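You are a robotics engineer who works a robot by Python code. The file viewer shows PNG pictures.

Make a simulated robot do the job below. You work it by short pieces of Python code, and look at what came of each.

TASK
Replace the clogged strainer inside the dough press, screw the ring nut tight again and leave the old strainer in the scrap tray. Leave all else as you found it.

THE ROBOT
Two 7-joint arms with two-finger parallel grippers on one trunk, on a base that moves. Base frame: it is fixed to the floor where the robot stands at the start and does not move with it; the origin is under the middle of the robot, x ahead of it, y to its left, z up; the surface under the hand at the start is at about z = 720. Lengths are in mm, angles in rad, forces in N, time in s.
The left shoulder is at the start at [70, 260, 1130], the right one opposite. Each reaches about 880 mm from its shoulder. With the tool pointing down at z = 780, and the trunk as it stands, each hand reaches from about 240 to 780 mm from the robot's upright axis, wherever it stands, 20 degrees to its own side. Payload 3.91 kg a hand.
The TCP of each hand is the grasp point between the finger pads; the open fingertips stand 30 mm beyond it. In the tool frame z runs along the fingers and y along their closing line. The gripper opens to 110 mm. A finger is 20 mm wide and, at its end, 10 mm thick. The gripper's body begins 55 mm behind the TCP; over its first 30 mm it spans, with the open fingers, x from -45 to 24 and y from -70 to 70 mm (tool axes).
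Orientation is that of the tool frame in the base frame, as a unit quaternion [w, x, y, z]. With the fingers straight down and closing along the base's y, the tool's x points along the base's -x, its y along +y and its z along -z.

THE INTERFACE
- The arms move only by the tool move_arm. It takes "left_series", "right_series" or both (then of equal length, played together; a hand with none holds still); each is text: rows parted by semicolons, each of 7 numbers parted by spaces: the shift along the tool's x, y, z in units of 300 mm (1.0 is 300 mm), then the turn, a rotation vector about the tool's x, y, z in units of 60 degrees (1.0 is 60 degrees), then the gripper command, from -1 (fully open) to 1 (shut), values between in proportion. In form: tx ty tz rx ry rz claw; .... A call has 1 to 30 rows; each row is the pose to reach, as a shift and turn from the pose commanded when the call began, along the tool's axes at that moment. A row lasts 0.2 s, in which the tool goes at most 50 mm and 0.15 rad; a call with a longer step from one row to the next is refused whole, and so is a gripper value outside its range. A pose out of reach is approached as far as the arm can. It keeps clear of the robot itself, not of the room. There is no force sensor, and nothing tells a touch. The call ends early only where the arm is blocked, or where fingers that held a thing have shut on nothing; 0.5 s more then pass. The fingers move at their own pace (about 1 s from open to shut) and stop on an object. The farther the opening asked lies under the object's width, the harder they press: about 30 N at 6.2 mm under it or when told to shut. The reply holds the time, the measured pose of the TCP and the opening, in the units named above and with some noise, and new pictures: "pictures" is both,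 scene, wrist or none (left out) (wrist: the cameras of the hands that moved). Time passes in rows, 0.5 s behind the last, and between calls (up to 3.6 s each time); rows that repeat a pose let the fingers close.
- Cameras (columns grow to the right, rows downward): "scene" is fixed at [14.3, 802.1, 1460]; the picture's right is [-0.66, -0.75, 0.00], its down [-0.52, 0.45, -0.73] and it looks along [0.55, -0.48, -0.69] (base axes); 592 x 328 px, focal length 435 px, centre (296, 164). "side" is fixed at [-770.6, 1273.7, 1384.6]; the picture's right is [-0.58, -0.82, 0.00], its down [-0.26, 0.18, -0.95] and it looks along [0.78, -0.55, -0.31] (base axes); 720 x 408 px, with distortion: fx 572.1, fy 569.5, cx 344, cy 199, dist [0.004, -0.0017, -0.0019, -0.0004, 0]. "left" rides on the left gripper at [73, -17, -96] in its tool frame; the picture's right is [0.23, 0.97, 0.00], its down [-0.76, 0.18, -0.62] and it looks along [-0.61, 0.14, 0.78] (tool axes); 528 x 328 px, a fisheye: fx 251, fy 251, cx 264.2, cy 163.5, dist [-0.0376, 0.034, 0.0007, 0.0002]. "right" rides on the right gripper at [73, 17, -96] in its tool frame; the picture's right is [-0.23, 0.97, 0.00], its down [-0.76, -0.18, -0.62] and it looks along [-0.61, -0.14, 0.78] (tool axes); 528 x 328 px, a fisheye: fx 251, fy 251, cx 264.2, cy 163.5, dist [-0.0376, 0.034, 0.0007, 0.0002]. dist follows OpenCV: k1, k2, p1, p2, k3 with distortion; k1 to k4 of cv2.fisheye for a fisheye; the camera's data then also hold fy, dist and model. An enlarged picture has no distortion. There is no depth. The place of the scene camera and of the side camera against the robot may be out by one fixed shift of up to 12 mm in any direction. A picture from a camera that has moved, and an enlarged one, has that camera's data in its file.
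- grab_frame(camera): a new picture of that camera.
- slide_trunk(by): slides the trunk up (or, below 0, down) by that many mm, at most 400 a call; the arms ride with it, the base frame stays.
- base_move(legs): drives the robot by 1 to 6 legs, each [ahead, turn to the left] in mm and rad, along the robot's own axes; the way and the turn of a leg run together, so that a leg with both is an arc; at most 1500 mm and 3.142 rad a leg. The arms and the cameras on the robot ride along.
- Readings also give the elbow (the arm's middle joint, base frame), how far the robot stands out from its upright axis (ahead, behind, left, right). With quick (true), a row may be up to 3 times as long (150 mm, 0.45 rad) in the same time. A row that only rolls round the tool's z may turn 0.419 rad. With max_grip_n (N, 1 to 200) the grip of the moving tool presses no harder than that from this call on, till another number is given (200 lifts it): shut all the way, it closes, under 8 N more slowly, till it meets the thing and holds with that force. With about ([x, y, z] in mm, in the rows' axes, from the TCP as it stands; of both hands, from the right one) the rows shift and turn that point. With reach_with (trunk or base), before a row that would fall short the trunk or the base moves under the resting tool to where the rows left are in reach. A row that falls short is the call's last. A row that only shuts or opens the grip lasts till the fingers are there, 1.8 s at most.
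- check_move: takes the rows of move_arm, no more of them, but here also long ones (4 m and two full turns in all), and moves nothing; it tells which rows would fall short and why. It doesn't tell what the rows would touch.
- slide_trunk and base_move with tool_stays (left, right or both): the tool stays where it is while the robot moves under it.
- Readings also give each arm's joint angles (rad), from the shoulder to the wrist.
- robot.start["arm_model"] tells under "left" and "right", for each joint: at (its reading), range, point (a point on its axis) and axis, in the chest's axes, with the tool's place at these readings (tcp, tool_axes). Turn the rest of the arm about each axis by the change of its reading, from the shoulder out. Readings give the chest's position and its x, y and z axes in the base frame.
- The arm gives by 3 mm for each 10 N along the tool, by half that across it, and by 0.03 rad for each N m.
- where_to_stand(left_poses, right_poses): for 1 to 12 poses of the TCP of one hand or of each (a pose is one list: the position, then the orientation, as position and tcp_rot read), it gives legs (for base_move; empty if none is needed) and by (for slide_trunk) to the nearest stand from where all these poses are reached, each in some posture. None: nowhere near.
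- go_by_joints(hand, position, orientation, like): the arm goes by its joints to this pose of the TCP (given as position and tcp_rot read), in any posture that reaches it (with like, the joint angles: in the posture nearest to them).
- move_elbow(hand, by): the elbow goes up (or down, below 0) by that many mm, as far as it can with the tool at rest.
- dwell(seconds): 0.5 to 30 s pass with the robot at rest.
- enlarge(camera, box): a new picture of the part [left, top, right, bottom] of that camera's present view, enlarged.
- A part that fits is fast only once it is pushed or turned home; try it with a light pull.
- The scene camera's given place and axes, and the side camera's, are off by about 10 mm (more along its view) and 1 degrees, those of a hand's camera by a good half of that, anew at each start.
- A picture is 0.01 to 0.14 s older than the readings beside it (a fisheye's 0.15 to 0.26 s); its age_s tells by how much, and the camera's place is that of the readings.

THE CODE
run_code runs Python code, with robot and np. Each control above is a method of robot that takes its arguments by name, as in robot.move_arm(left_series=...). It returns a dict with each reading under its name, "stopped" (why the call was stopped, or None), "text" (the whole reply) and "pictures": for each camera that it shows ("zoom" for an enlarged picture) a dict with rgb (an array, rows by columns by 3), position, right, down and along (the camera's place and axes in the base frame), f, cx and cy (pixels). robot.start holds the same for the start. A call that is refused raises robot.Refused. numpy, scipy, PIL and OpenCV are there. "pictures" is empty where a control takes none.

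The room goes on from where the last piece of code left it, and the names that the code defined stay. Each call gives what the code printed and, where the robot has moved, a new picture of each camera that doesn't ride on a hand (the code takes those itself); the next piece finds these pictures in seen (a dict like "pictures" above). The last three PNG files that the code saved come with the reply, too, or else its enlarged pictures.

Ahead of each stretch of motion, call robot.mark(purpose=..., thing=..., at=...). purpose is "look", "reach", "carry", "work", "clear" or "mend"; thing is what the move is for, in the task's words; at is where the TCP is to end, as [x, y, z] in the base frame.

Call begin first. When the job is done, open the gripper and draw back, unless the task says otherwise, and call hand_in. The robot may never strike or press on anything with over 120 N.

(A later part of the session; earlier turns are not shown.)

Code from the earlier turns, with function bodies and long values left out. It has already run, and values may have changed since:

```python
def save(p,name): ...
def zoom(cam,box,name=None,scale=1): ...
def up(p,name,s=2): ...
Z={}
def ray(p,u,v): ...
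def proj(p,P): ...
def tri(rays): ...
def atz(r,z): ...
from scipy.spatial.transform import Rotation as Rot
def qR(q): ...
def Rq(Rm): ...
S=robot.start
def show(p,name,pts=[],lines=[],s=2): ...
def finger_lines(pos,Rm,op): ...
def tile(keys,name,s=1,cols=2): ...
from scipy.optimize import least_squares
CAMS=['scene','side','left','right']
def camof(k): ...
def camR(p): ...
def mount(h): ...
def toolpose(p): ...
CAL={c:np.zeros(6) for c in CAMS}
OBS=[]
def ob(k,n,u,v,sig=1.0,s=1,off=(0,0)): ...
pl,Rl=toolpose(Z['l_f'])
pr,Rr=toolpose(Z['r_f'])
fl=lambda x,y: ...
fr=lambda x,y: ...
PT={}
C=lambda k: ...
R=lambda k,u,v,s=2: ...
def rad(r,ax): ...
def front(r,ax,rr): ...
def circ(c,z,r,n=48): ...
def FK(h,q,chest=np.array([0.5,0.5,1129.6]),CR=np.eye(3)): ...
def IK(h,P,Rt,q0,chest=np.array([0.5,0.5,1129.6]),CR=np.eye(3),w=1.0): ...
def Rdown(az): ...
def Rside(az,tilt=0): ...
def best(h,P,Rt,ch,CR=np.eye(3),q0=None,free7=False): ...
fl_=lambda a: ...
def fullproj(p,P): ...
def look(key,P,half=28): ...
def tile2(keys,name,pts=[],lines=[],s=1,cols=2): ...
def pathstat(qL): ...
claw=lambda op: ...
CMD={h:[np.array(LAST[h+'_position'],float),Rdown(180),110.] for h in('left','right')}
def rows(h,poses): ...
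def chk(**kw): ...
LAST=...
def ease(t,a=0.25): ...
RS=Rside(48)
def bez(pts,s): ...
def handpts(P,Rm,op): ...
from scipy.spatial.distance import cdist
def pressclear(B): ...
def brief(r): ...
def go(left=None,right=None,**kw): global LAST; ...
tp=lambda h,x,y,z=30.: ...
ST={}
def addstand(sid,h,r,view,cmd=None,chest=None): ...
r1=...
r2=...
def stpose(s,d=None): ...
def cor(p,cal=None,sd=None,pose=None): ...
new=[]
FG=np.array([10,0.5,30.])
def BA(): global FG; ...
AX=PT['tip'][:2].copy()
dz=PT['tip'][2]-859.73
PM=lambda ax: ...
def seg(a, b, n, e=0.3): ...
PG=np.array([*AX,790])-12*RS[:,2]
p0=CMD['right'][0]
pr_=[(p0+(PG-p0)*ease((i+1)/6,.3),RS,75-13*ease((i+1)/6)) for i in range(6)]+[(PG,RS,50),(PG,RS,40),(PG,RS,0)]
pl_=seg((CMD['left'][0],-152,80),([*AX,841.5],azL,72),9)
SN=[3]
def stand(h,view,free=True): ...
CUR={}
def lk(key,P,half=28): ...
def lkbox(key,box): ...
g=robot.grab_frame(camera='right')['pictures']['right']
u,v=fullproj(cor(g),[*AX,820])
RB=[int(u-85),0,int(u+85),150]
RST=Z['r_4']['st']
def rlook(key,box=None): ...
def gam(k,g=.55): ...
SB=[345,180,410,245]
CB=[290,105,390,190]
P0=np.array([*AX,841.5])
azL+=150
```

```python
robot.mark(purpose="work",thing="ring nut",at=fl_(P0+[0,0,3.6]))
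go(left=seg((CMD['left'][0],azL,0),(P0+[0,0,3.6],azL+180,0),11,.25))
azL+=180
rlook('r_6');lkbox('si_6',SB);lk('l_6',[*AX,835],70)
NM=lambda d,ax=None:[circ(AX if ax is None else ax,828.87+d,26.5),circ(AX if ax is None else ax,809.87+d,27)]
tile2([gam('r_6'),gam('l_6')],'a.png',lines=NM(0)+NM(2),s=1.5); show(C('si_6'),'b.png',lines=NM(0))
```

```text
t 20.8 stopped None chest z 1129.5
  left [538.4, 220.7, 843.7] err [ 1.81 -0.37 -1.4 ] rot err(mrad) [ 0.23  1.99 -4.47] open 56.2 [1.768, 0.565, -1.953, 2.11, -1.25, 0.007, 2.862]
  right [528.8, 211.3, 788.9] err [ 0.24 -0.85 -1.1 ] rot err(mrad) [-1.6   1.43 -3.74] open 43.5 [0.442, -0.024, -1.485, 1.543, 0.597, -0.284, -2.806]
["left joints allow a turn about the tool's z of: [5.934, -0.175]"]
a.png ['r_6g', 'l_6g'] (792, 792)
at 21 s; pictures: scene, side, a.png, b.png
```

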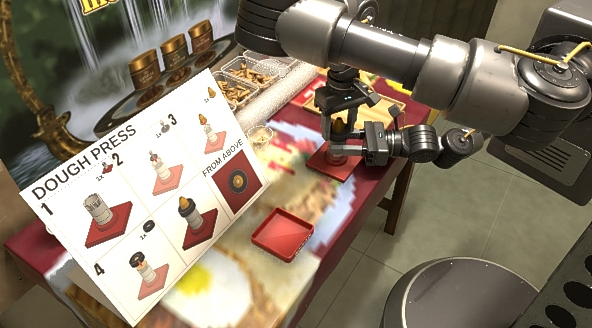

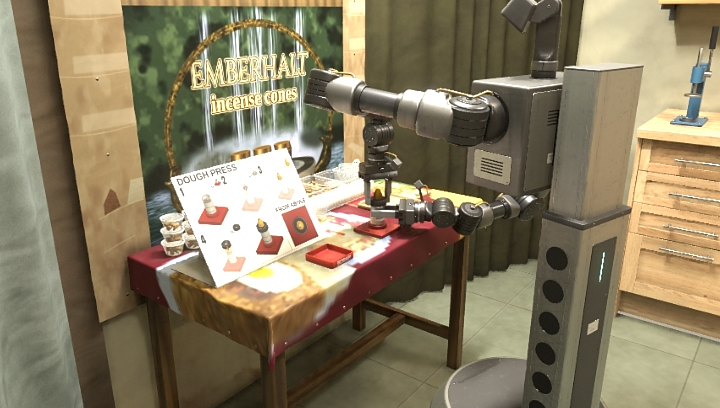

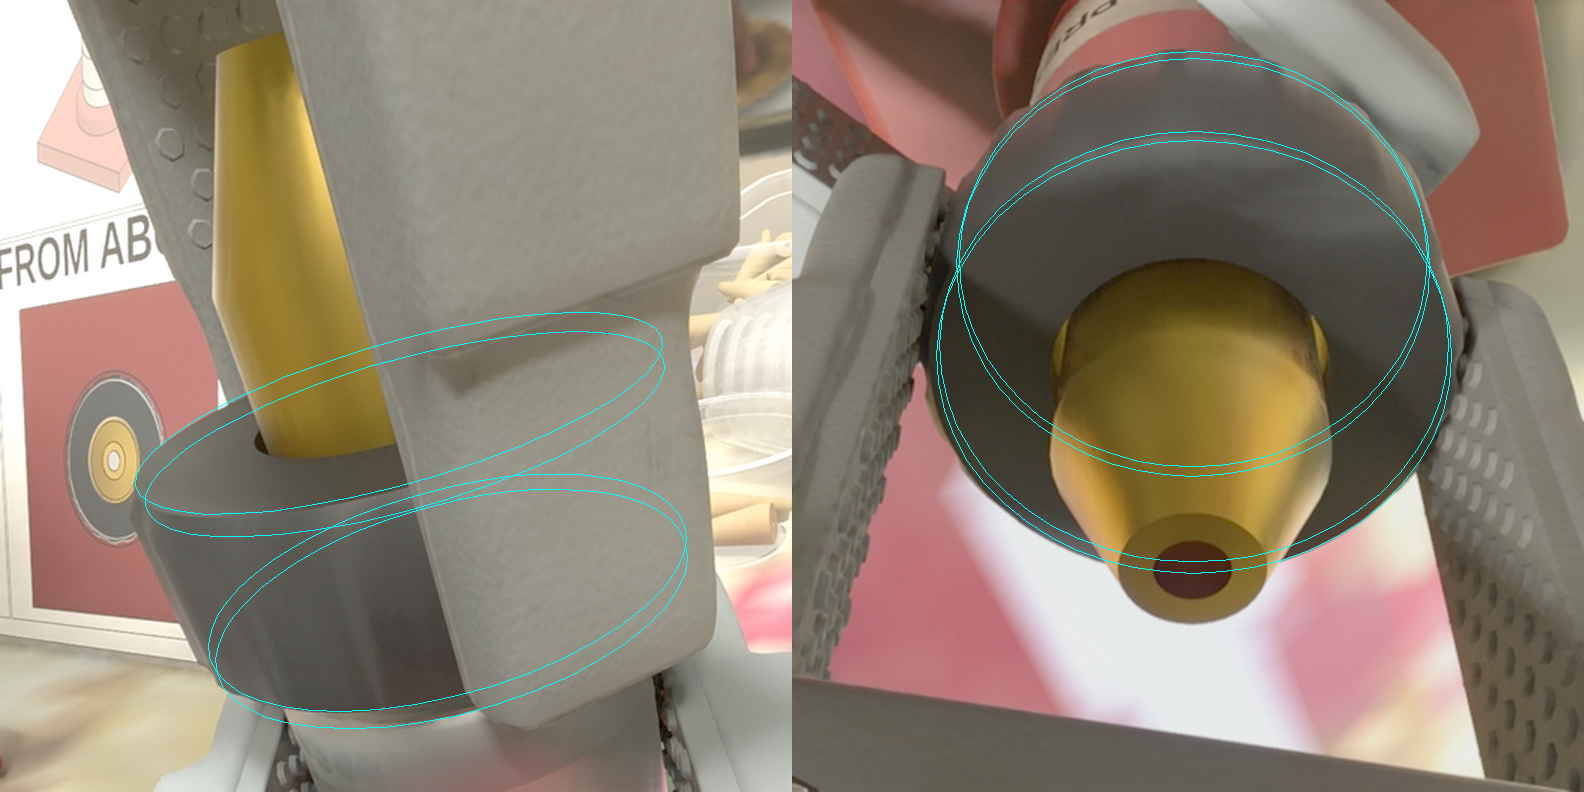

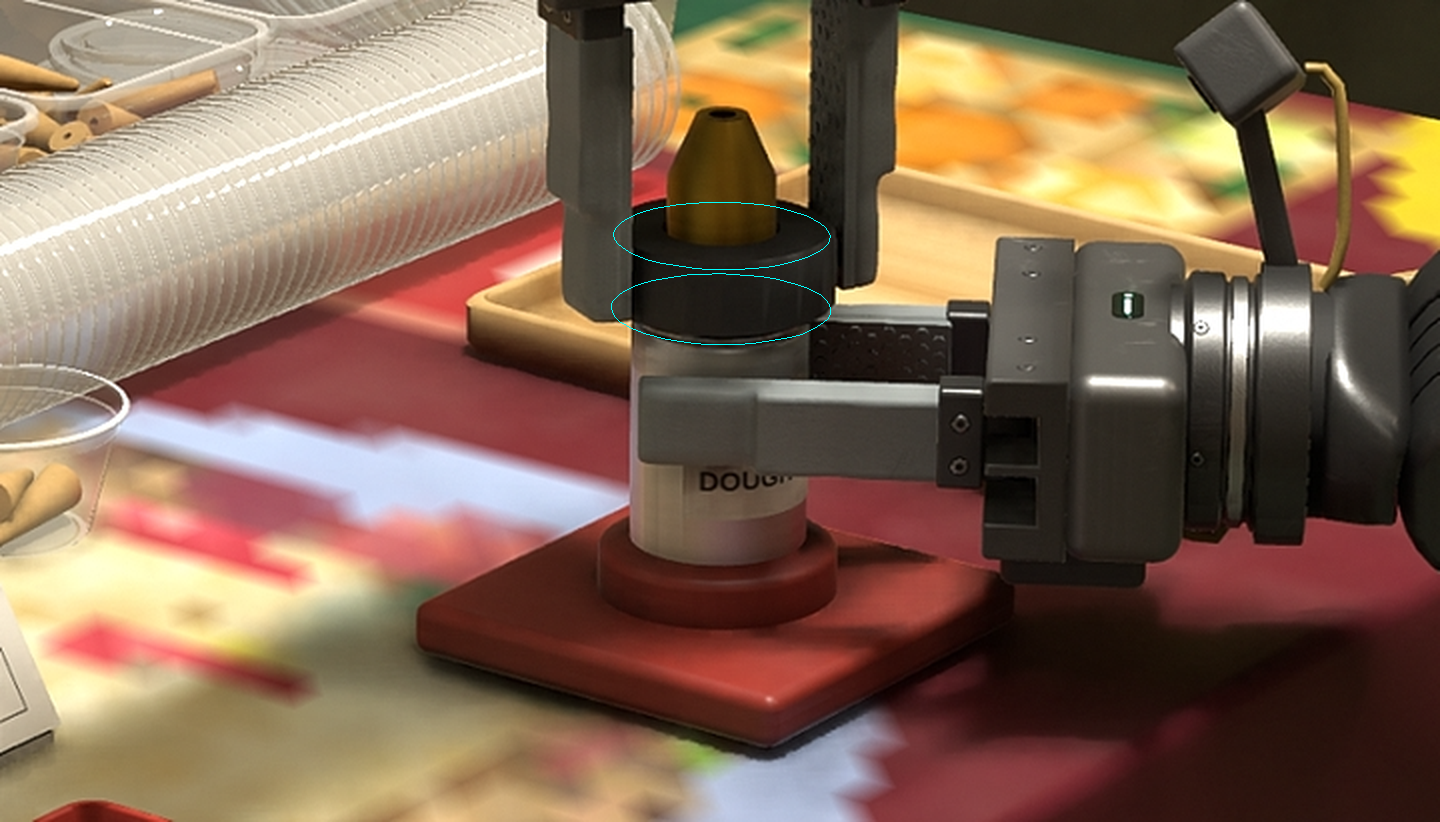

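```python
P1=P0+[0,0,1.8]
robot.mark(purpose="work",thing="ring nut",at=fl_(P1))
go(left=[(P1,Rdown(azL),70)]*2+seg((P1,azL,70),(P1,-163,70),18,.15)+[(P1,Rdown(-163),0)])
azL=-163
rlook('r_7')
robot.mark(purpose="work",thing="ring nut",at=fl_(P1+[0,0,3.2]))
go(left=seg((P1,azL,0),(P1+[0,0,3.2],azL+200,0),12,.25)); azL+=200
rlook('r_8');lkbox('si_8',SB)
tile2([gam('r_7'),gam('r_8')],'a.png',lines=NM(1.83)+NM(2.94),s=1.5)
```

```text
t 26.1 stopped None chest z 1130.1
  left [538.3, 220.8, 843.3] err [ 1.71 -0.27  0.  ] rot err(mrad) [ 0.59 -3.96 -0.38] open 56.2 [1.918, 0.496, -2.206, 2.122, -1.021, 0.028, -2.876]
  right [528.8, 211.4, 788.8] err [ 0.24 -0.75 -1.2 ] rot err(mrad) [-3.46  0.72 -1.87] open 43.5 [0.44, -0.026, -1.485, 1.539, 0.6, -0.283, -2.806]
["left joints allow a turn about the tool's z of: [0.175, -5.934]"]
t 28.9 stopped None chest z 1130.2
  left [536.6, 219.9, 843.4] err [ 0.01 -1.17 -3.1 ] rot err(mrad) [ 3.8  -5.05  2.9 ] open 56.1 [1.829, 0.541, -2.053, 2.11, -1.162, 0.021, 0.592]
  right [529.1, 211.2, 788.8] err [ 0.54 -0.95 -1.2 ] rot err(mrad) [ 2.86  0.72 -1.87] open 43.5 [0.442, -0.024, -1.485, 1.538, 0.595, -0.279, -2.801]
["left joints allow a turn about the tool's z of: [3.665, -2.443]"]
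a.png ['r_7g', 'r_8g'] (792, 792)
at 29 s; pictures: scene, side, a.png
```

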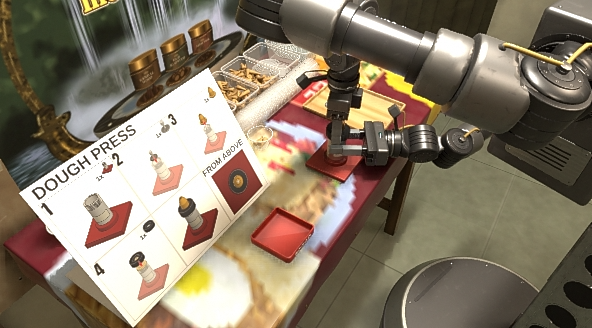

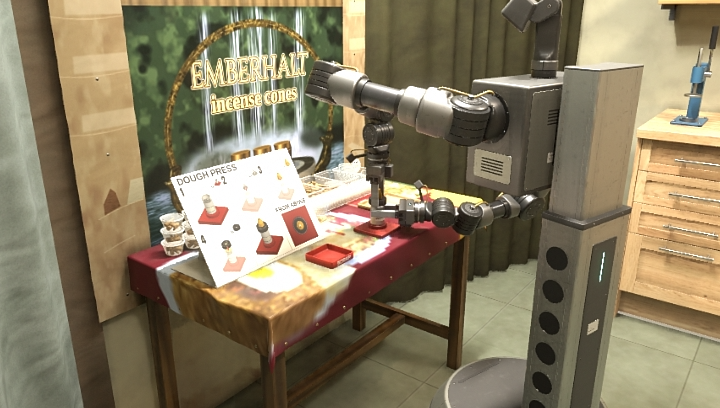

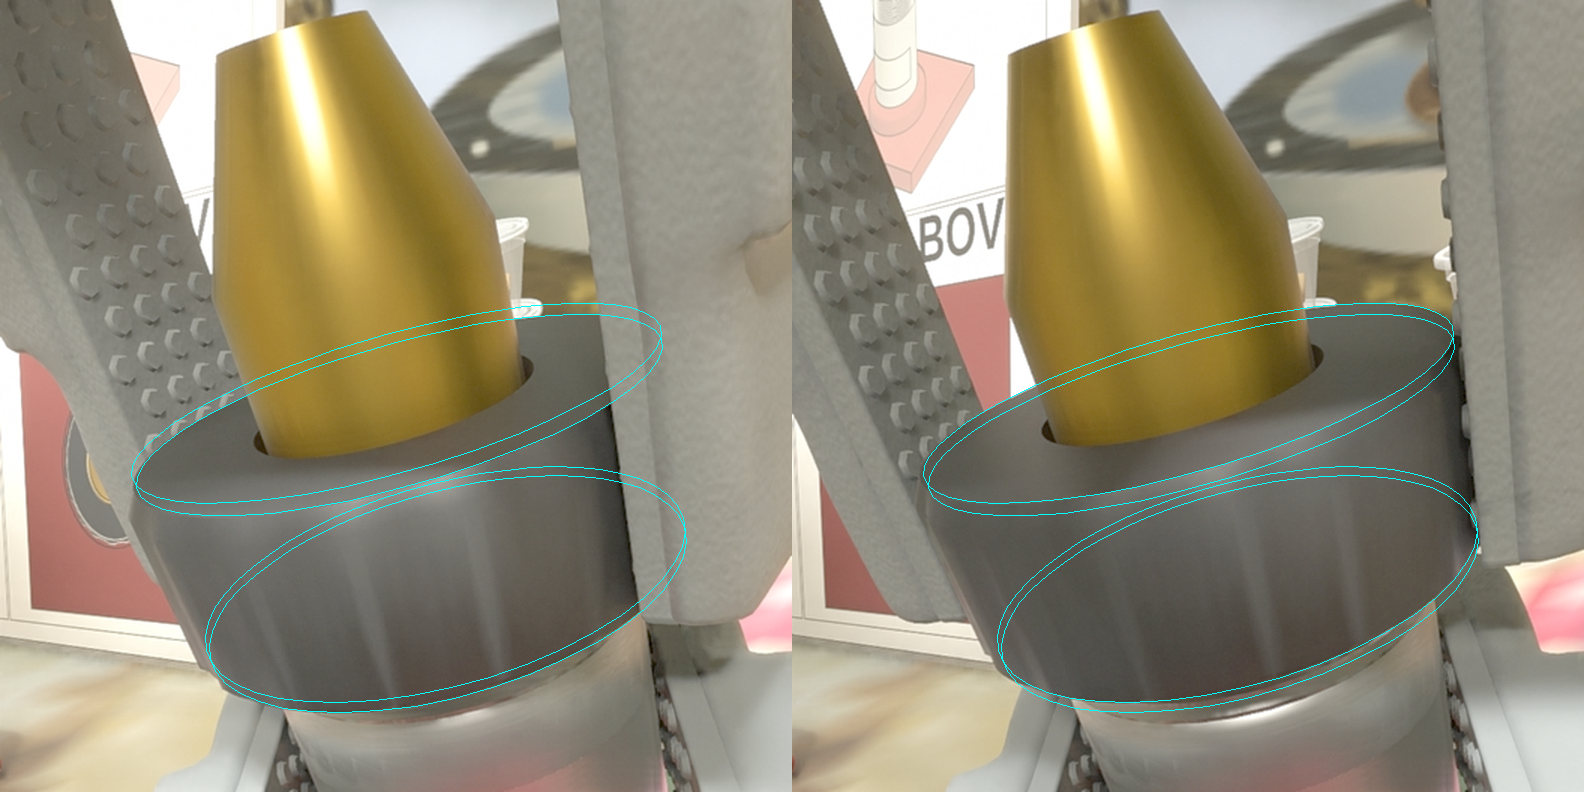

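```python
robot.mark(purpose="work",thing="ring nut",at=fl_(P1+[0,0,3.9]))
go(left=seg((CMD['left'][0],azL,0),(P1+[0,0,3.9],azL+132,0),8,.25)); azL+=132
rlook('r_9');lkbox('si_9',SB)
tile2([gam('r_9')],'a.png',lines=NM(3.68),s=1.5)
```

```text
t 30.8 stopped None chest z 1129.7
  left [537.1, 220.2, 844.4] err [ 0.51 -0.87 -2.8 ] rot err(mrad) [ 3.79 -2.37  2.37] open 56.2 [1.775, 0.567, -1.96, 2.112, -1.241, 0.005, 2.89]
  right [529.1, 211.3, 788.8] err [ 0.54 -0.85 -1.2 ] rot err(mrad) [ 0.99  2.58 -1.15] open 43.5 [0.442, -0.024, -1.485, 1.539, 0.595, -0.281, -2.803]
["left joints allow a turn about the tool's z of: [5.934, 0.0]"]
a.png ['r_9g'] (792, 792)
at 31 s; pictures: scene, side, a.png
```

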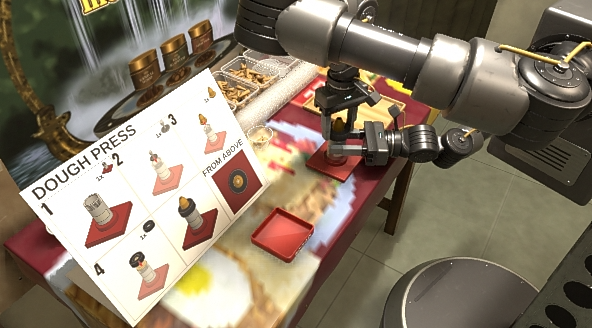

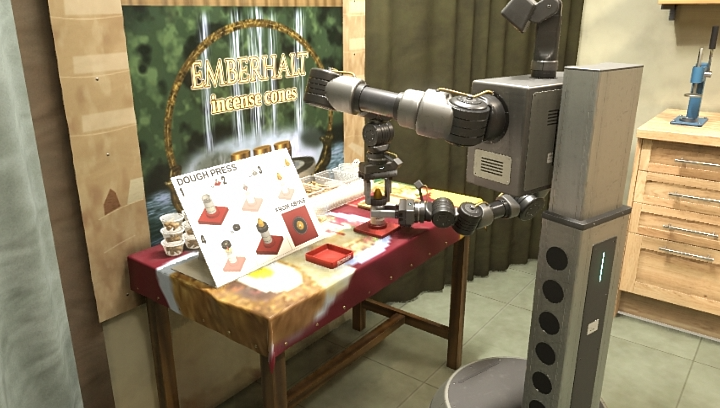

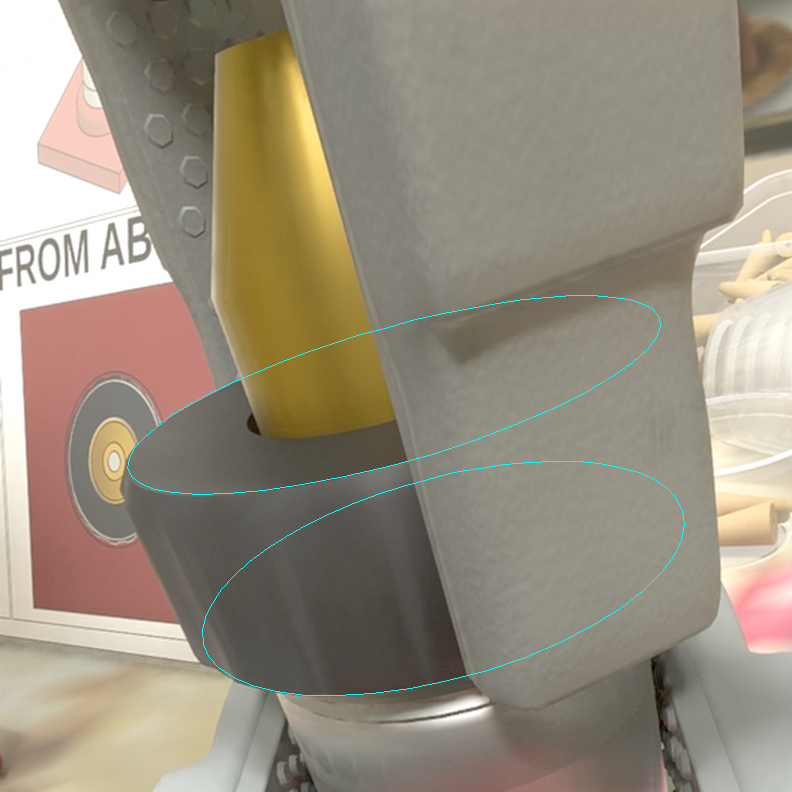

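```python
P2=P0+[0,0,3.7]
robot.mark(purpose="work",thing="ring nut",at=fl_(P2))
go(left=[(P2,Rdown(azL),70)]*2+seg((P2,azL,70),(P2,-163,70),18,.15)+[(P2,Rdown(-163),0)])
azL=-163
rlook('r_10')
robot.mark(purpose="work",thing="ring nut",at=fl_(P2+[0,0,3]))
go(left=seg((P2,azL,0),(P2+[0,0,3],azL+170,0),10,.25)); azL+=170
rlook('r_11');lkbox('si_11',SB)
tile2([gam('r_10'),gam('r_11')],'a.png',lines=NM(3.68)+NM(4.62),s=1.5)
```

```text
t 36.2 stopped None chest z 1128.9
  left [537.2, 220.4, 844.3] err [ 0.61 -0.67 -0.9 ] rot err(mrad) [ 0.59 -3.96  3.58] open 56.2 [1.925, 0.496, -2.201, 2.126, -1.026, 0.035, -2.878]
  right [529.1, 211.3, 788.8] err [ 0.54 -0.85 -1.2 ] rot err(mrad) [-2.17  3.87 -1.73] open 43.5 [0.442, -0.026, -1.484, 1.539, 0.599, -0.281, -2.805]
["left joints allow a turn about the tool's z of: [0.175, -5.934]"]
t 38.6 stopped None chest z 1128.6
  left [537.6, 220.6, 846.9] err [ 1.01 -0.47 -1.3 ] rot err(mrad) [ 0.12 -2.    0.08] open 56.2 [1.85, 0.539, -2.068, 2.117, -1.15, 0.028, 0.075]
  right [529.1, 211.4, 788.8] err [ 0.54 -0.75 -1.2 ] rot err(mrad) [-4.76  1.29 -0.58] open 43.5 [0.44, -0.026, -1.484, 1.541, 0.6, -0.284, -2.806]
["left joints allow a turn about the tool's z of: [3.142, -2.967]"]
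a.png ['r_10g', 'r_11g'] (792, 792)
at 39 s; pictures: scene, side, a.png
```

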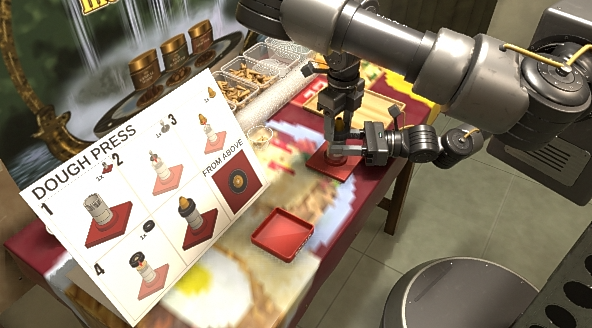

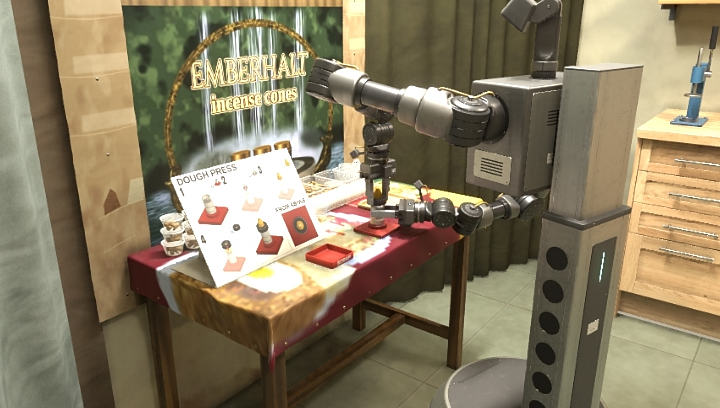

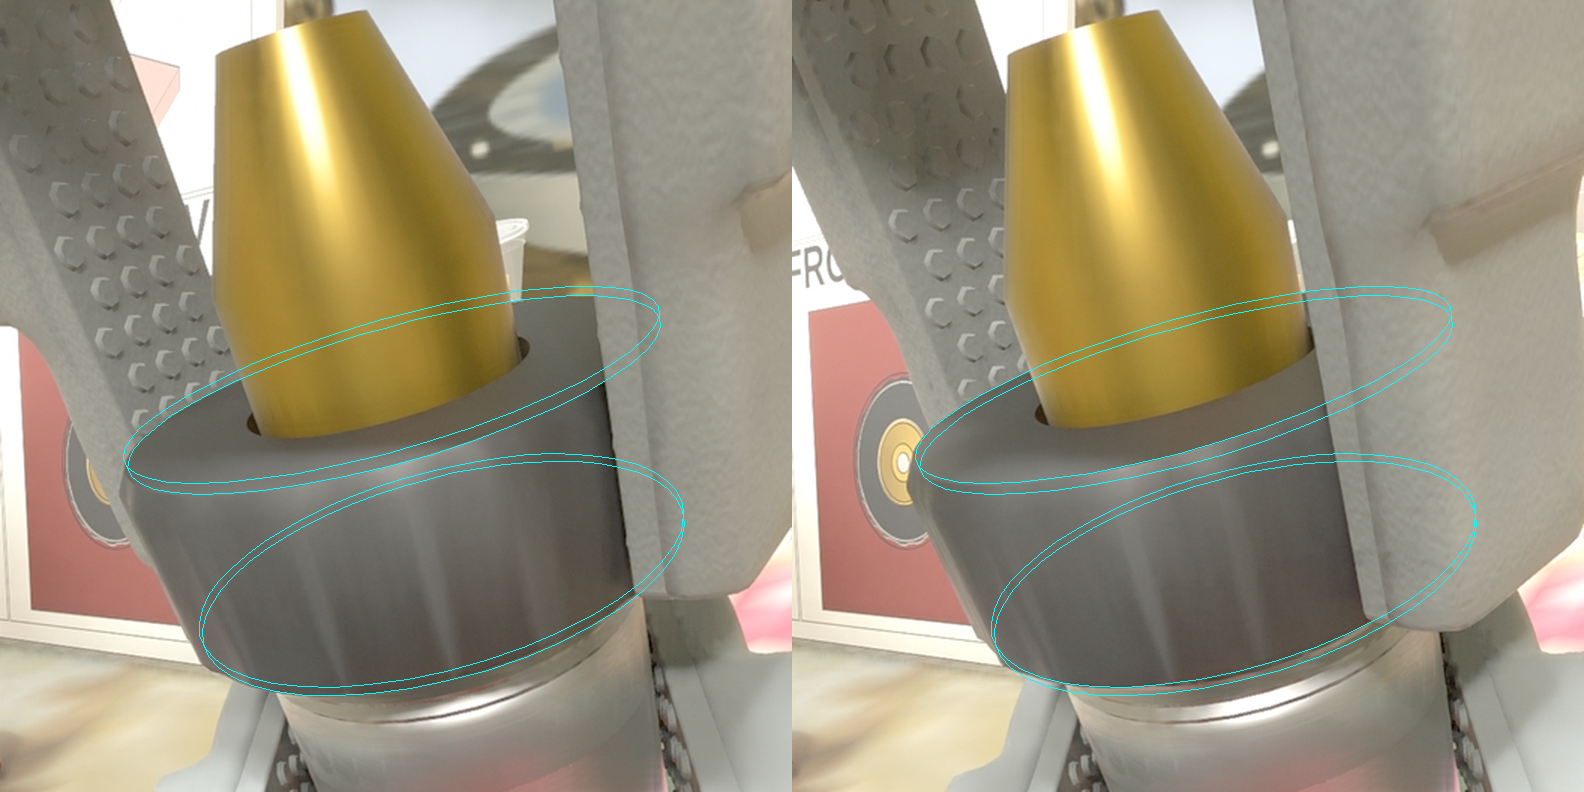

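```python
robot.mark(purpose="work",thing="ring nut",at=fl_(P2+[0,0,4.1]))
go(left=seg((CMD['left'][0],azL,0),(P2+[0,0,4.1],azL+162,0),10,.25)); azL+=162
rlook('r_12');lkbox('si_12',SB)
tile2([gam('r_12')],'a.png',lines=NM(5.52),s=1.5)
```

```text
t 40.9 stopped None chest z 1130.0
  left [537.0, 221.2, 847.1] err [ 0.41  0.13 -2.2 ] rot err(mrad) [-0.19 -1.99  2.37] open 56.2 [1.777, 0.569, -1.953, 2.117, -1.25, 0.009, 2.892]
  right [529.2, 211.4, 788.8] err [ 0.64 -0.75 -1.2 ] rot err(mrad) [-2.17  3.87 -1.73] open 43.5 [0.44, -0.026, -1.484, 1.536, 0.6, -0.279, -2.805]
["left joints allow a turn about the tool's z of: [5.934, 0.0]"]
a.png ['r_12g'] (792, 792)
at 41 s; pictures: scene, side, a.png
```

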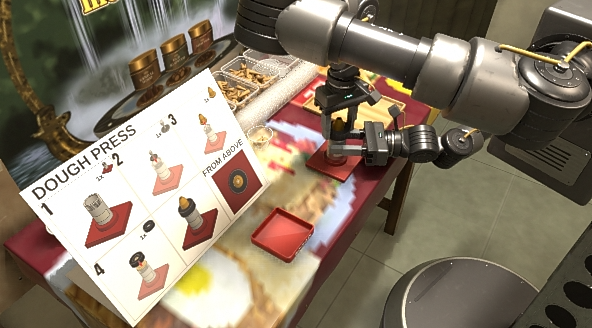

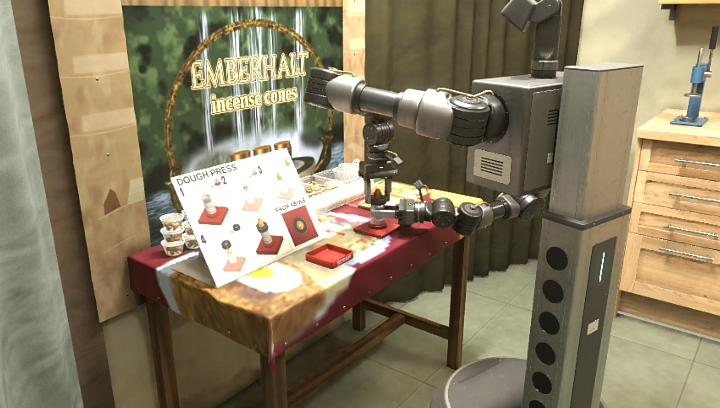

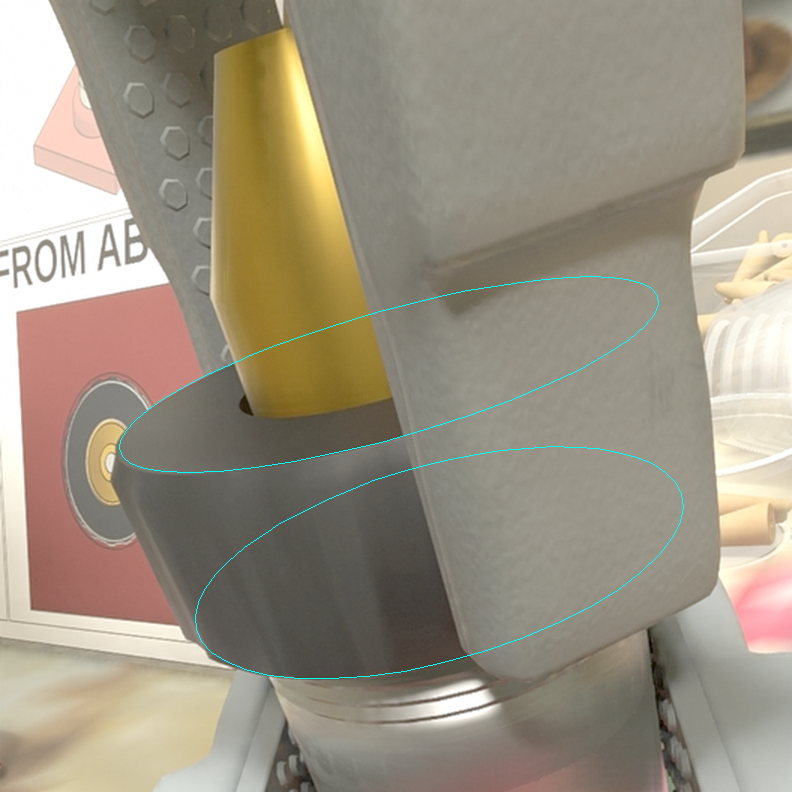

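```python
P3=P0+[0,0,5.5]
robot.mark(purpose="work",thing="ring nut",at=fl_(P3))
go(left=[(P3,Rdown(azL),70)]*2+seg((P3,azL,70),(P3,-163,70),18,.15)+[(P3,Rdown(-163),0)])
azL=-163
rlook('r_13')
robot.mark(purpose="work",thing="ring nut",at=fl_(P3+[0,0,3]))
go(left=seg((P3,azL,0),(P3+[0,0,3.2],azL+180,0),11,.25)); azL+=180
rlook('r_14');lkbox('si_14',SB)
tile2([gam('r_13'),gam('r_14')],'a.png',lines=NM(5.52)+NM(6.52),s=1.5)
```

```text
t 46.4 stopped None chest z 1130.0
  left [536.5, 220.9, 847.2] err [-0.09 -0.17  0.2 ] rot err(mrad) [ 0.3  -1.98 -2.36] open 56.1 [1.923, 0.497, -2.196, 2.126, -1.031, 0.037, -2.873]
  right [529.2, 211.5, 788.7] err [ 0.64 -0.65 -1.3 ] rot err(mrad) [-4.76  1.29 -0.58] open 43.5 [0.44, -0.026, -1.484, 1.536, 0.6, -0.279, -2.805]
["left joints allow a turn about the tool's z of: [0.175, -5.934]"]
t 49.1 stopped None chest z 1130.2
  left [536.7, 221.4, 850.0] err [ 0.11  0.33 -0.2 ] rot err(mrad) [-2.27  1.68 -0.38] open 56.1 [1.845, 0.545, -2.053, 2.122, -1.162, 0.026, 0.253]
  right [529.2, 211.5, 788.7] err [ 0.64 -0.65 -1.3 ] rot err(mrad) [-2.17  1.29 -0.58] open 43.5 [0.44, -0.026, -1.484, 1.536, 0.6, -0.279, -2.805]
["left joints allow a turn about the tool's z of: [3.316, -2.793]"]
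a.png ['r_13g', 'r_14g'] (792, 792)
at 49 s; pictures: scene, side, a.png
```

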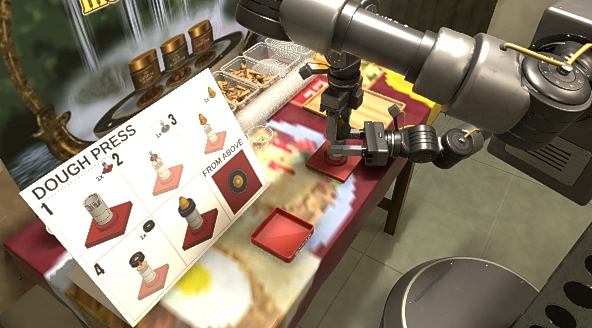

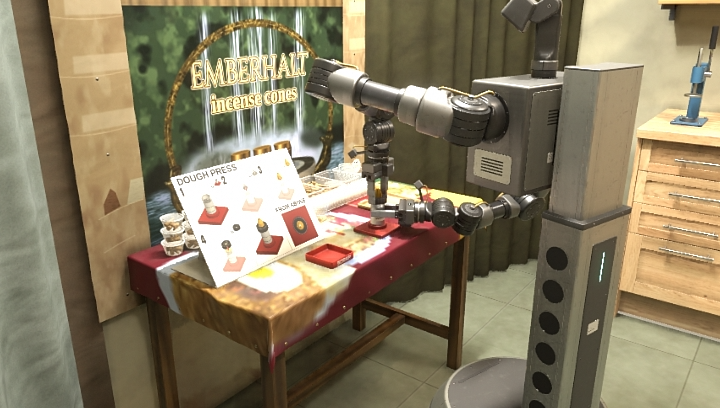

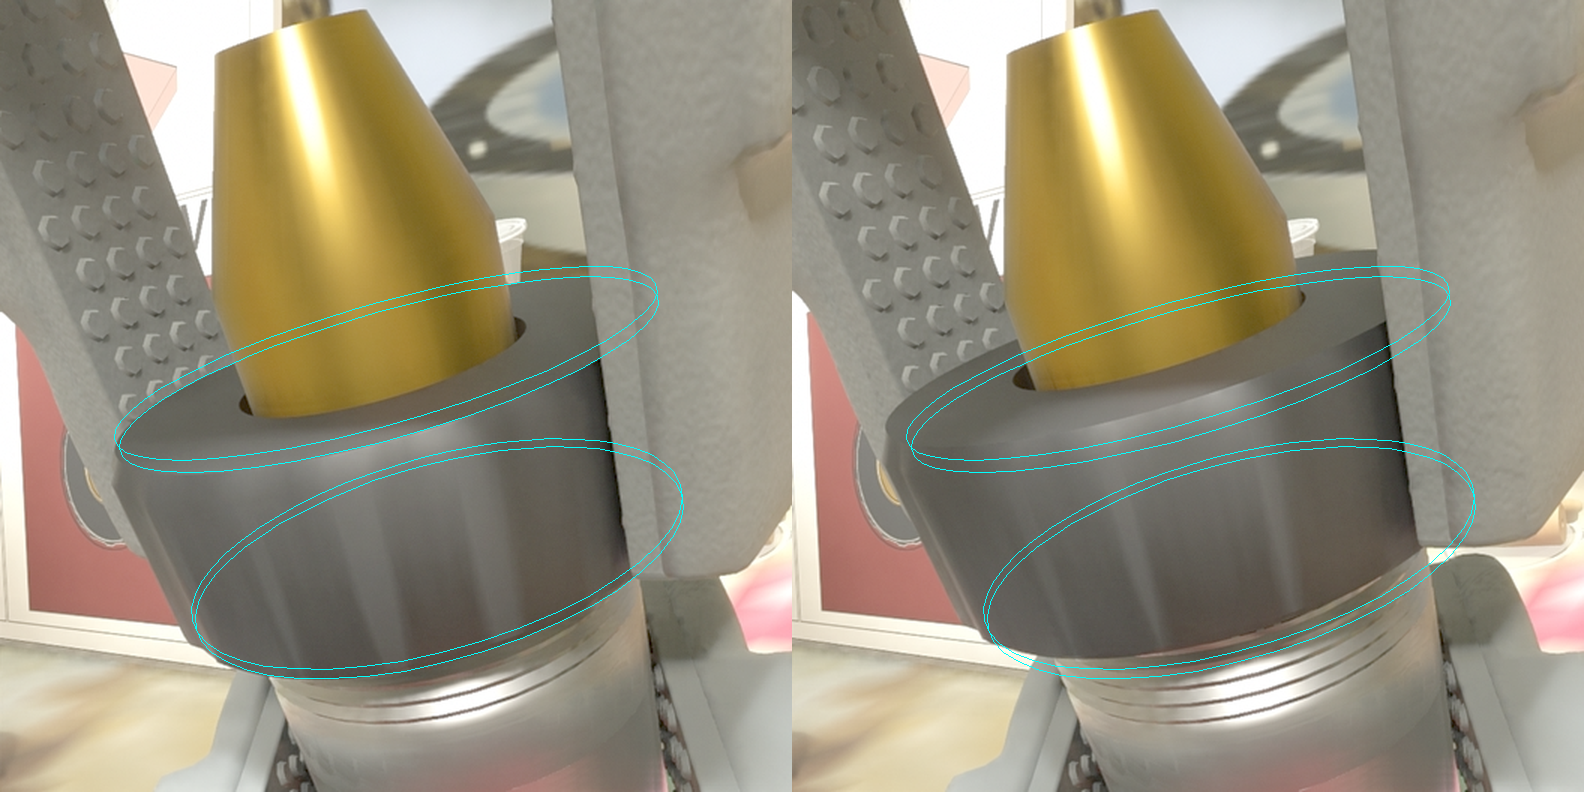

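```python
from scipy.ndimage import map_coordinates, gaussian_filter
def fitc(views,circles,c0,free=(0,1,2),rng_px=6,it=3,thr=4):
    """views: list of (key, [(circle idx, a0, a1)]) ; circles: [(dz,r)] ; c0 xyz"""
    c=np.array(c0,float); free=list(free)
    for n_ in range(it):
        D=[]
        for k,arcs in views:
            p=C(k); im=gaussian_filter((p['rgb']/255.)**.6*255,(1,1,0))
            for ci,a0,a1 in arcs:
                dz_,r_=circles[ci]; a=np.radians(np.arange(a0,a1,2.))
                off=lambda a:np.stack([r_*np.cos(a),r_*np.sin(a),np.full(len(a),dz_)],1)
                uv=proj(p,c+off(a)); t=proj(p,c+off(a+.01))-uv; t/=np.linalg.norm(t,axis=1)[:,None]; nn=np.stack([-t[:,1],t[:,0]],1)
                w=rng_px if n_==0 else max(2.5,rng_px/2**n_); s=np.arange(-w,w+.01,.25)
                X=uv[:,None,:]+s[None,:,None]*nn[:,None,:]
                V=np.stack([map_coordinates(im[...,j],[X[...,1]-.5,X[...,0]-.5],order=1,mode='nearest') for j in range(3)],-1)
                G=gaussian_filter(np.linalg.norm(np.gradient(V,.25,axis=1),axis=2),(0,2)); j=G.argmax(1); ok=(G.max(1)>thr)&(j>0)&(j<len(s)-1)
                D.append((p,off(a)[ok],(uv+s[j][:,None]*nn)[ok],nn[ok]))
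        def f(x):
            cc=c.copy(); cc[free]=x
            return np.concatenate([((proj(p,cc+o)-e)*nn).sum(1) for p,o,e,nn in D if len(o)])
        s_=least_squares(f,c[free],loss='cauchy',f_scale=.7); c[free]=s_.x
    return c,len(s_.fun),round(float(np.median(np.abs(s_.fun))),2)
NUT=[(0,26.5),(-19,27),(0,14.3)]
arc=[(0,110,260),(1,170,260)]
for k,d in (('r_ref',0),('r_7',1.83),('r_10',3.68),('r_13',5.52)): print(k,fitc([(k,arc)],NUT,[*AX,828.87+d]))
c14=fitc([('r_14',arc)],NUT,[AX[0]-.7,AX[1]+.7,828.87+8.1],rng_px=8); print(c14)
lk('l_14',[*AX,840],70); lkbox('sc_14',CB)
tile2([gam('r_14'),gam('l_14')],'a.png',lines=NM(c14[0][2]-828.87,c14[0][:2])+[circ(c14[0],c14[0][2],14.3),circ(AX,860,6.3)],s=1.5)
```

```text
r_ref (array([536.53, 221.6 , 828.72]), 110, 0.24)
r_7 (array([536.4 , 221.64, 830.55]), 100, 0.22)
r_10 (array([536.45, 221.67, 832.4 ]), 100, 0.26)
r_13 (array([536.35, 221.58, 834.27]), 99, 0.25)
(array([535.53, 221.6 , 836.92]), 91, 0.49)
a.png ['r_14g', 'l_14g'] (792, 792)
at 49 s; pictures: a.png
```

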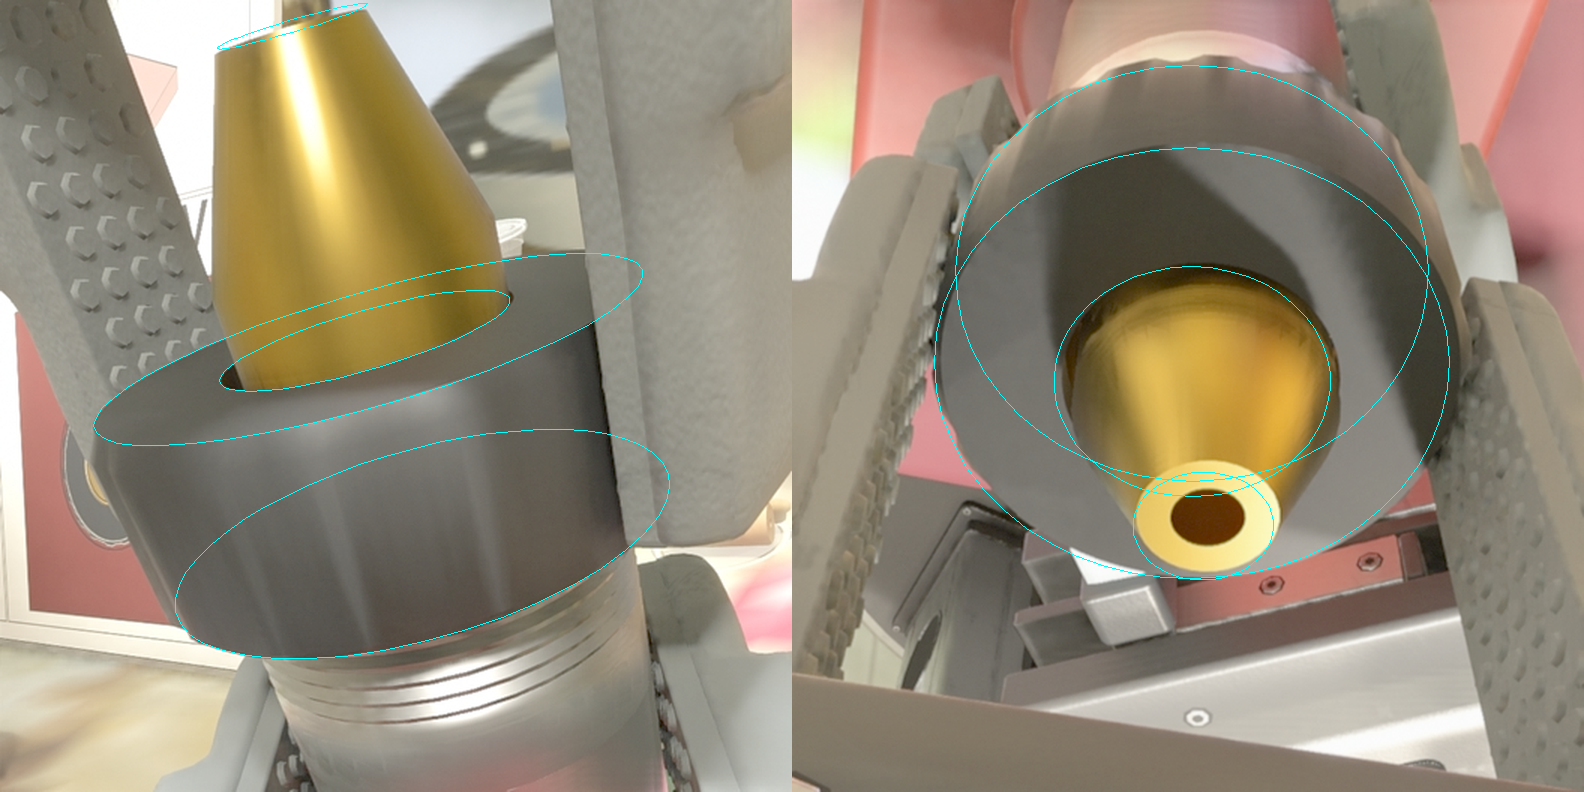

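```python
AXR=np.array([536.4,221.6]) # the press axis as the right camera sees it
def path(wps,vmax=220,amax=350,v0=None,vend=None):
    """wps: [(pos,az,open,corner radius,speed on the leg that ends here)]; starts at CMD['left']"""
    P=[CMD['left'][0]]+[np.array(w[0],float) for w in wps]; A=[azL]+[w[1] for w in wps]; O=[CMD['left'][2]]+[w[2] for w in wps]
    RR=[0]+[w[3] for w in wps]; V=[w[4] if len(w)>4 else vmax for w in wps]
    X=[np.array([*p,a,o]) for p,a,o in zip(P,A,O)]; pts=[X[0]]; vs=[V[0]]
    for i in range(1,len(X)):
        L=np.linalg.norm(P[i]-P[i-1]); r_=RR[i] if i<len(X)-1 else 0
        a=X[i]+(X[i-1]-X[i])*r_/L; s0=pts[-1]
        for t in np.linspace(0,1,40)[1:]: pts.append(s0+(a-s0)*t); vs.append(V[i-1])
        if r_>0:
            b=X[i]+(X[i+1]-X[i])*r_/np.linalg.norm(P[i+1]-P[i])
            for t in np.linspace(0,1,30)[1:]: pts.append(bez([a,X[i],b],t)); vs.append(max(V[i-1],V[i]))
    pts=np.array(pts); ds=np.linalg.norm(np.diff(pts[:,:3],axis=0),axis=1)+1e-9; v=np.array(vs,float)
    da=np.abs(np.radians(np.diff(pts[:,3]))); v[1:]=np.minimum(v[1:],.68*ds/(da+1e-12))
    v[0]=v[-1]=3
    for i in range(1,len(v)): v[i]=min(v[i],np.sqrt(v[i-1]**2+2*amax*ds[i-1]))
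    for i in range(len(v)-2,-1,-1): v[i]=min(v[i],np.sqrt(v[i+1]**2+2*amax*ds[i]))
    T=np.concatenate([[0],np.cumsum(2*ds/(v[1:]+v[:-1]))]); n_=int(np.ceil(T[-1]/.2)); ts=np.arange(1,n_+1)*T[-1]/n_
    Y=np.stack([np.interp(ts,T,pts[:,j]) for j in range(5)],1)
    return [(y[:3],Rdown(y[3]),y[4]) for y in Y]
def clearR(ps):
    A=handpts(CMD['right'][0],CMD['right'][1],44); return round(min(cdist(A,handpts(p,Rm,max(o,57))).min() for p,Rm,o in ps))
c=AX+[.7,-.2]
ps=path([([*c,852],azL,0,0,12),([*c,868],azL,0,0,35),([*c,900],azL,0,0,90)]); print(len(ps))
robot.mark(purpose="carry",thing="ring nut",at=fl_([*c,900]))
go(left=ps)
rlook('r_15');lk('si_15',[*AX,850],33);lk('l_15',[*AX,885],70)
tile2([gam('r_15'),gam('l_15')],'a.png',s=1.5); show(C('si_15'),'b.png',lines=NM(900-13.1-828.87))
```

```text
6
t 50.7 stopped None chest z 1129.6
  left [536.9, 219.3, 898.9] err [-0.39 -1.57 -1.1 ] rot err(mrad) [-2.27  1.68 -0.38] open 56.1 [1.963, 0.553, -2.021, 2.155, -1.194, 0.147, 0.279]
  right [529.2, 211.5, 788.7] err [ 0.64 -0.65 -1.3 ] rot err(mrad) [-4.76  1.29 -0.58] open 43.5 [0.44, -0.026, -1.484, 1.536, 0.6, -0.281, -2.805]
["left joints allow a turn about the tool's z of: [3.316, -2.618]"]
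a.png ['r_15g', 'l_15g'] (792, 792)
at 51 s; pictures: scene, side, a.png, b.png
```

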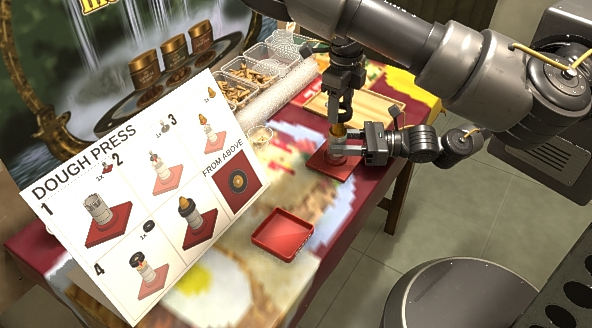

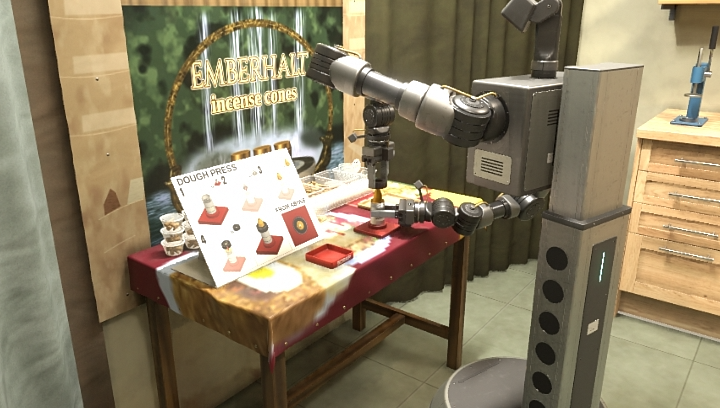

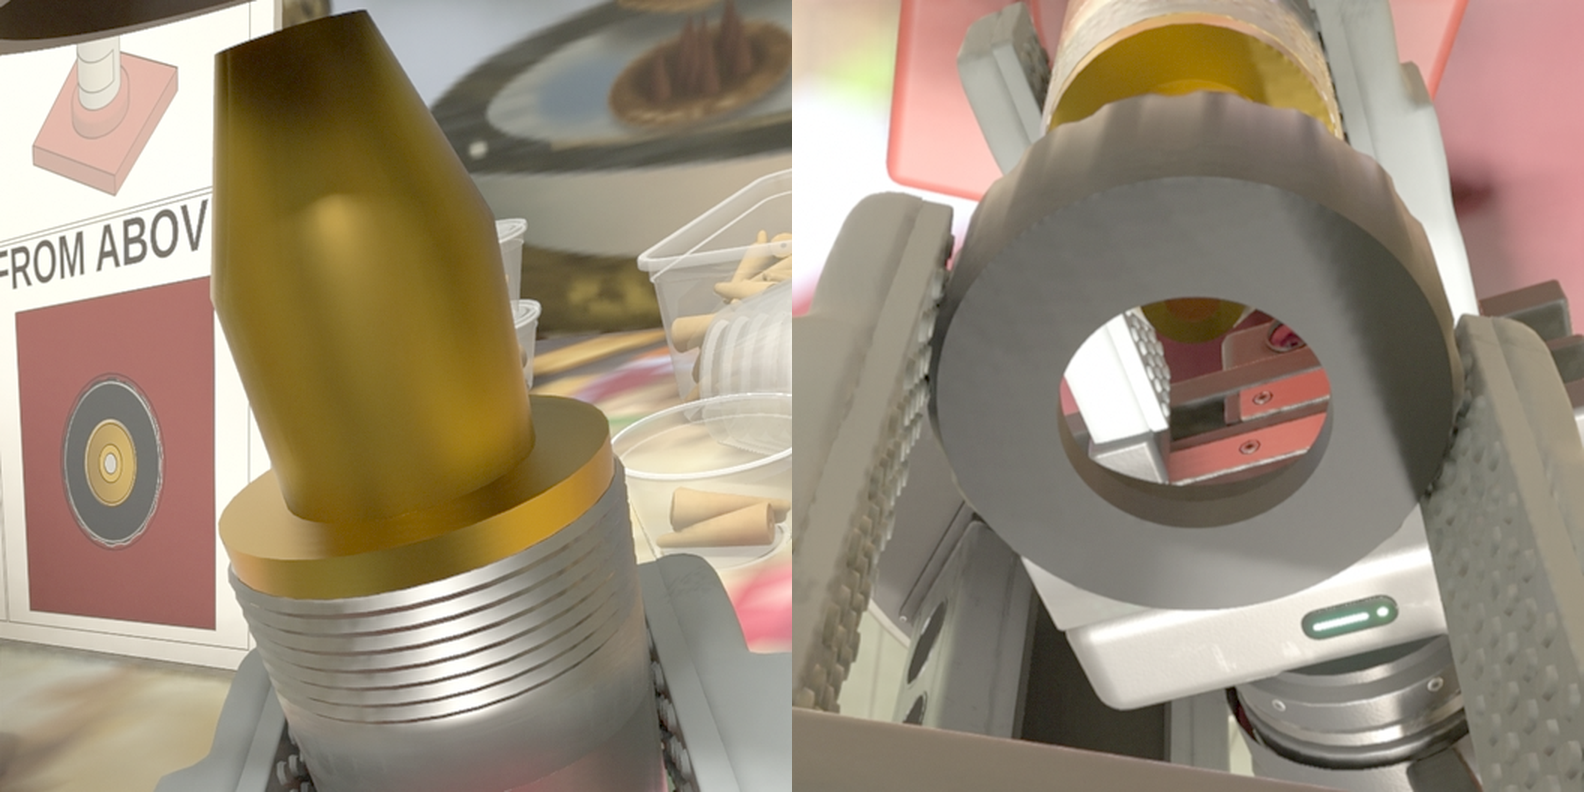

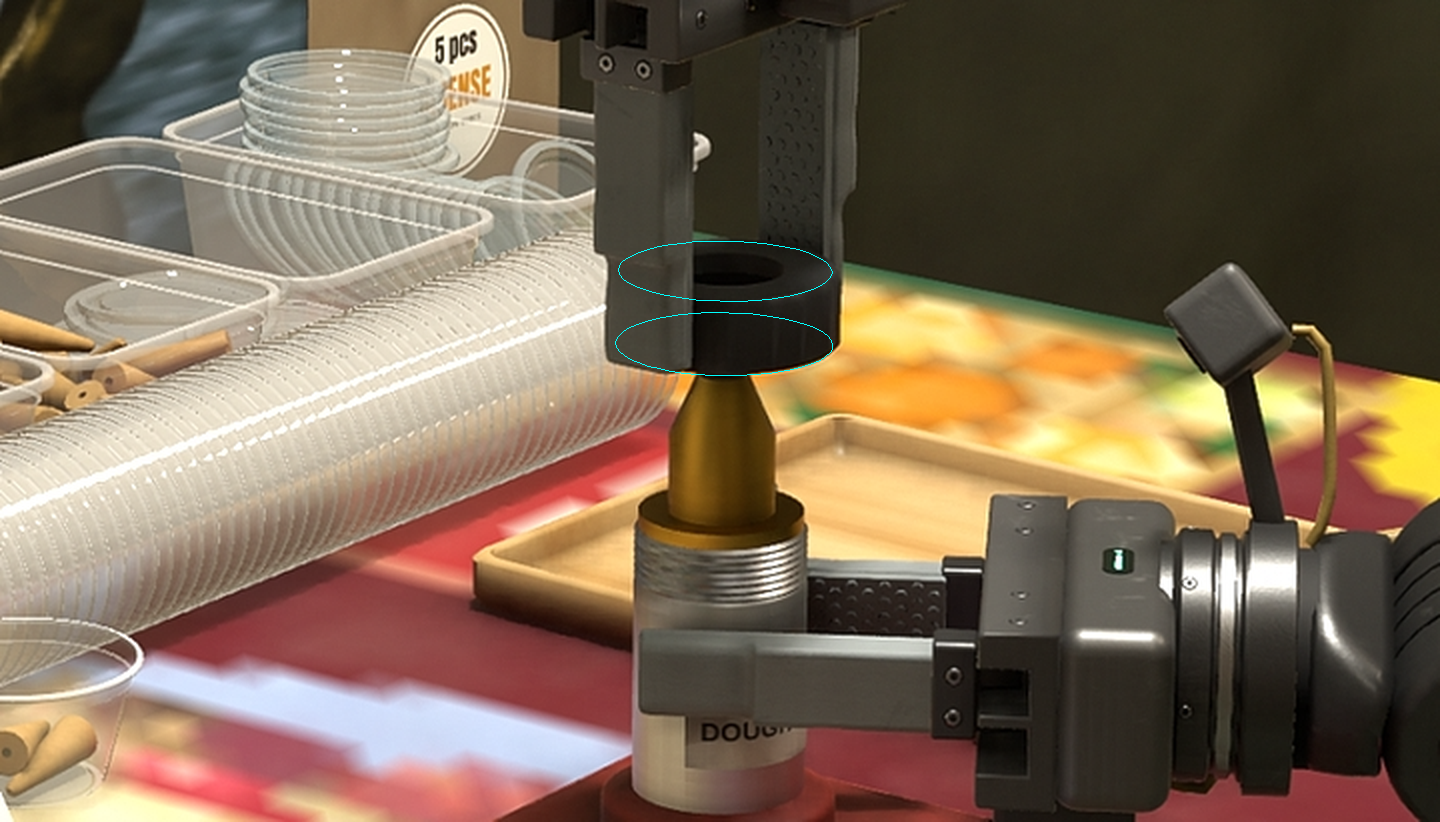

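```python
R15=lambda u,v:R('r_15',u,v,1.5)
print('flange',rad(R15(219,524),AXR),rad(R15(609,432),AXR),'top front',front(R15(420,540),AXR,20.3),'bottom front',front(R15(428,584),AXR,20.3))
NP=np.array([609.,-10.])
ps=path([([*c,918],azL,0,16),([*NP,880],azL,0,85),([*NP,772],azL,0,0),([*NP,757.6],azL,0,0,35)])
print(len(ps),clearR(ps)); 
for p in ps[:5]: print(p[0])
r=chk(left=ps)
if 'every row' in r['text']:
    robot.mark(purpose="carry",thing="ring nut",at=fl_([*NP,757.6]))
    go(left=ps)
    lk('l_16',[*NP,742],70);lk('sc_16',[*NP,750],27);lk('si_16',[*NP,760],33)
    tile2([gam('l_15'),gam('l_16')],'a.png',lines=NM(757.6-13.1-828.87,NP),s=1.5);tile2(['sc_16','si_16'],'b.png',lines=NM(757.6-13.1-828.87,NP),s=1.5,cols=1)
```

```text
flange (-20.23, 824.8) (21.02, 823.2) top front [524.7  205.01 823.84] bottom front [524.39 205.23 819.71]
13 55
[537.44 220.4  907.04]
[542.07 205.49 915.47]
[551.76 174.3  910.33]
[564.08 134.61 903.8 ]
[576.51  94.62 897.22]
every row is in reach
t 53.7 stopped None chest z 1127.3
  left [607.8, -11.0, 756.5] err [-1.2 -1.  -1.1] rot err(mrad) [-2.27  1.68 -0.38] open 56.1 [1.627, -0.126, -2.107, 1.358, -1.047, 0.161, 0.239]
  right [529.2, 211.5, 788.7] err [ 0.64 -0.65 -1.3 ] rot err(mrad) [-7.92  2.58 -1.15] open 43.5 [0.442, -0.028, -1.484, 1.543, 0.602, -0.288, -2.808]
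["left joints allow a turn about the tool's z of: [3.491, -2.967]"]
a.png ['l_15g', 'l_16g'] (792, 792)
b.png ['sc_16', 'si_16'] (1080, 616)
at 54 s; pictures: scene, side, a.png, b.png
```

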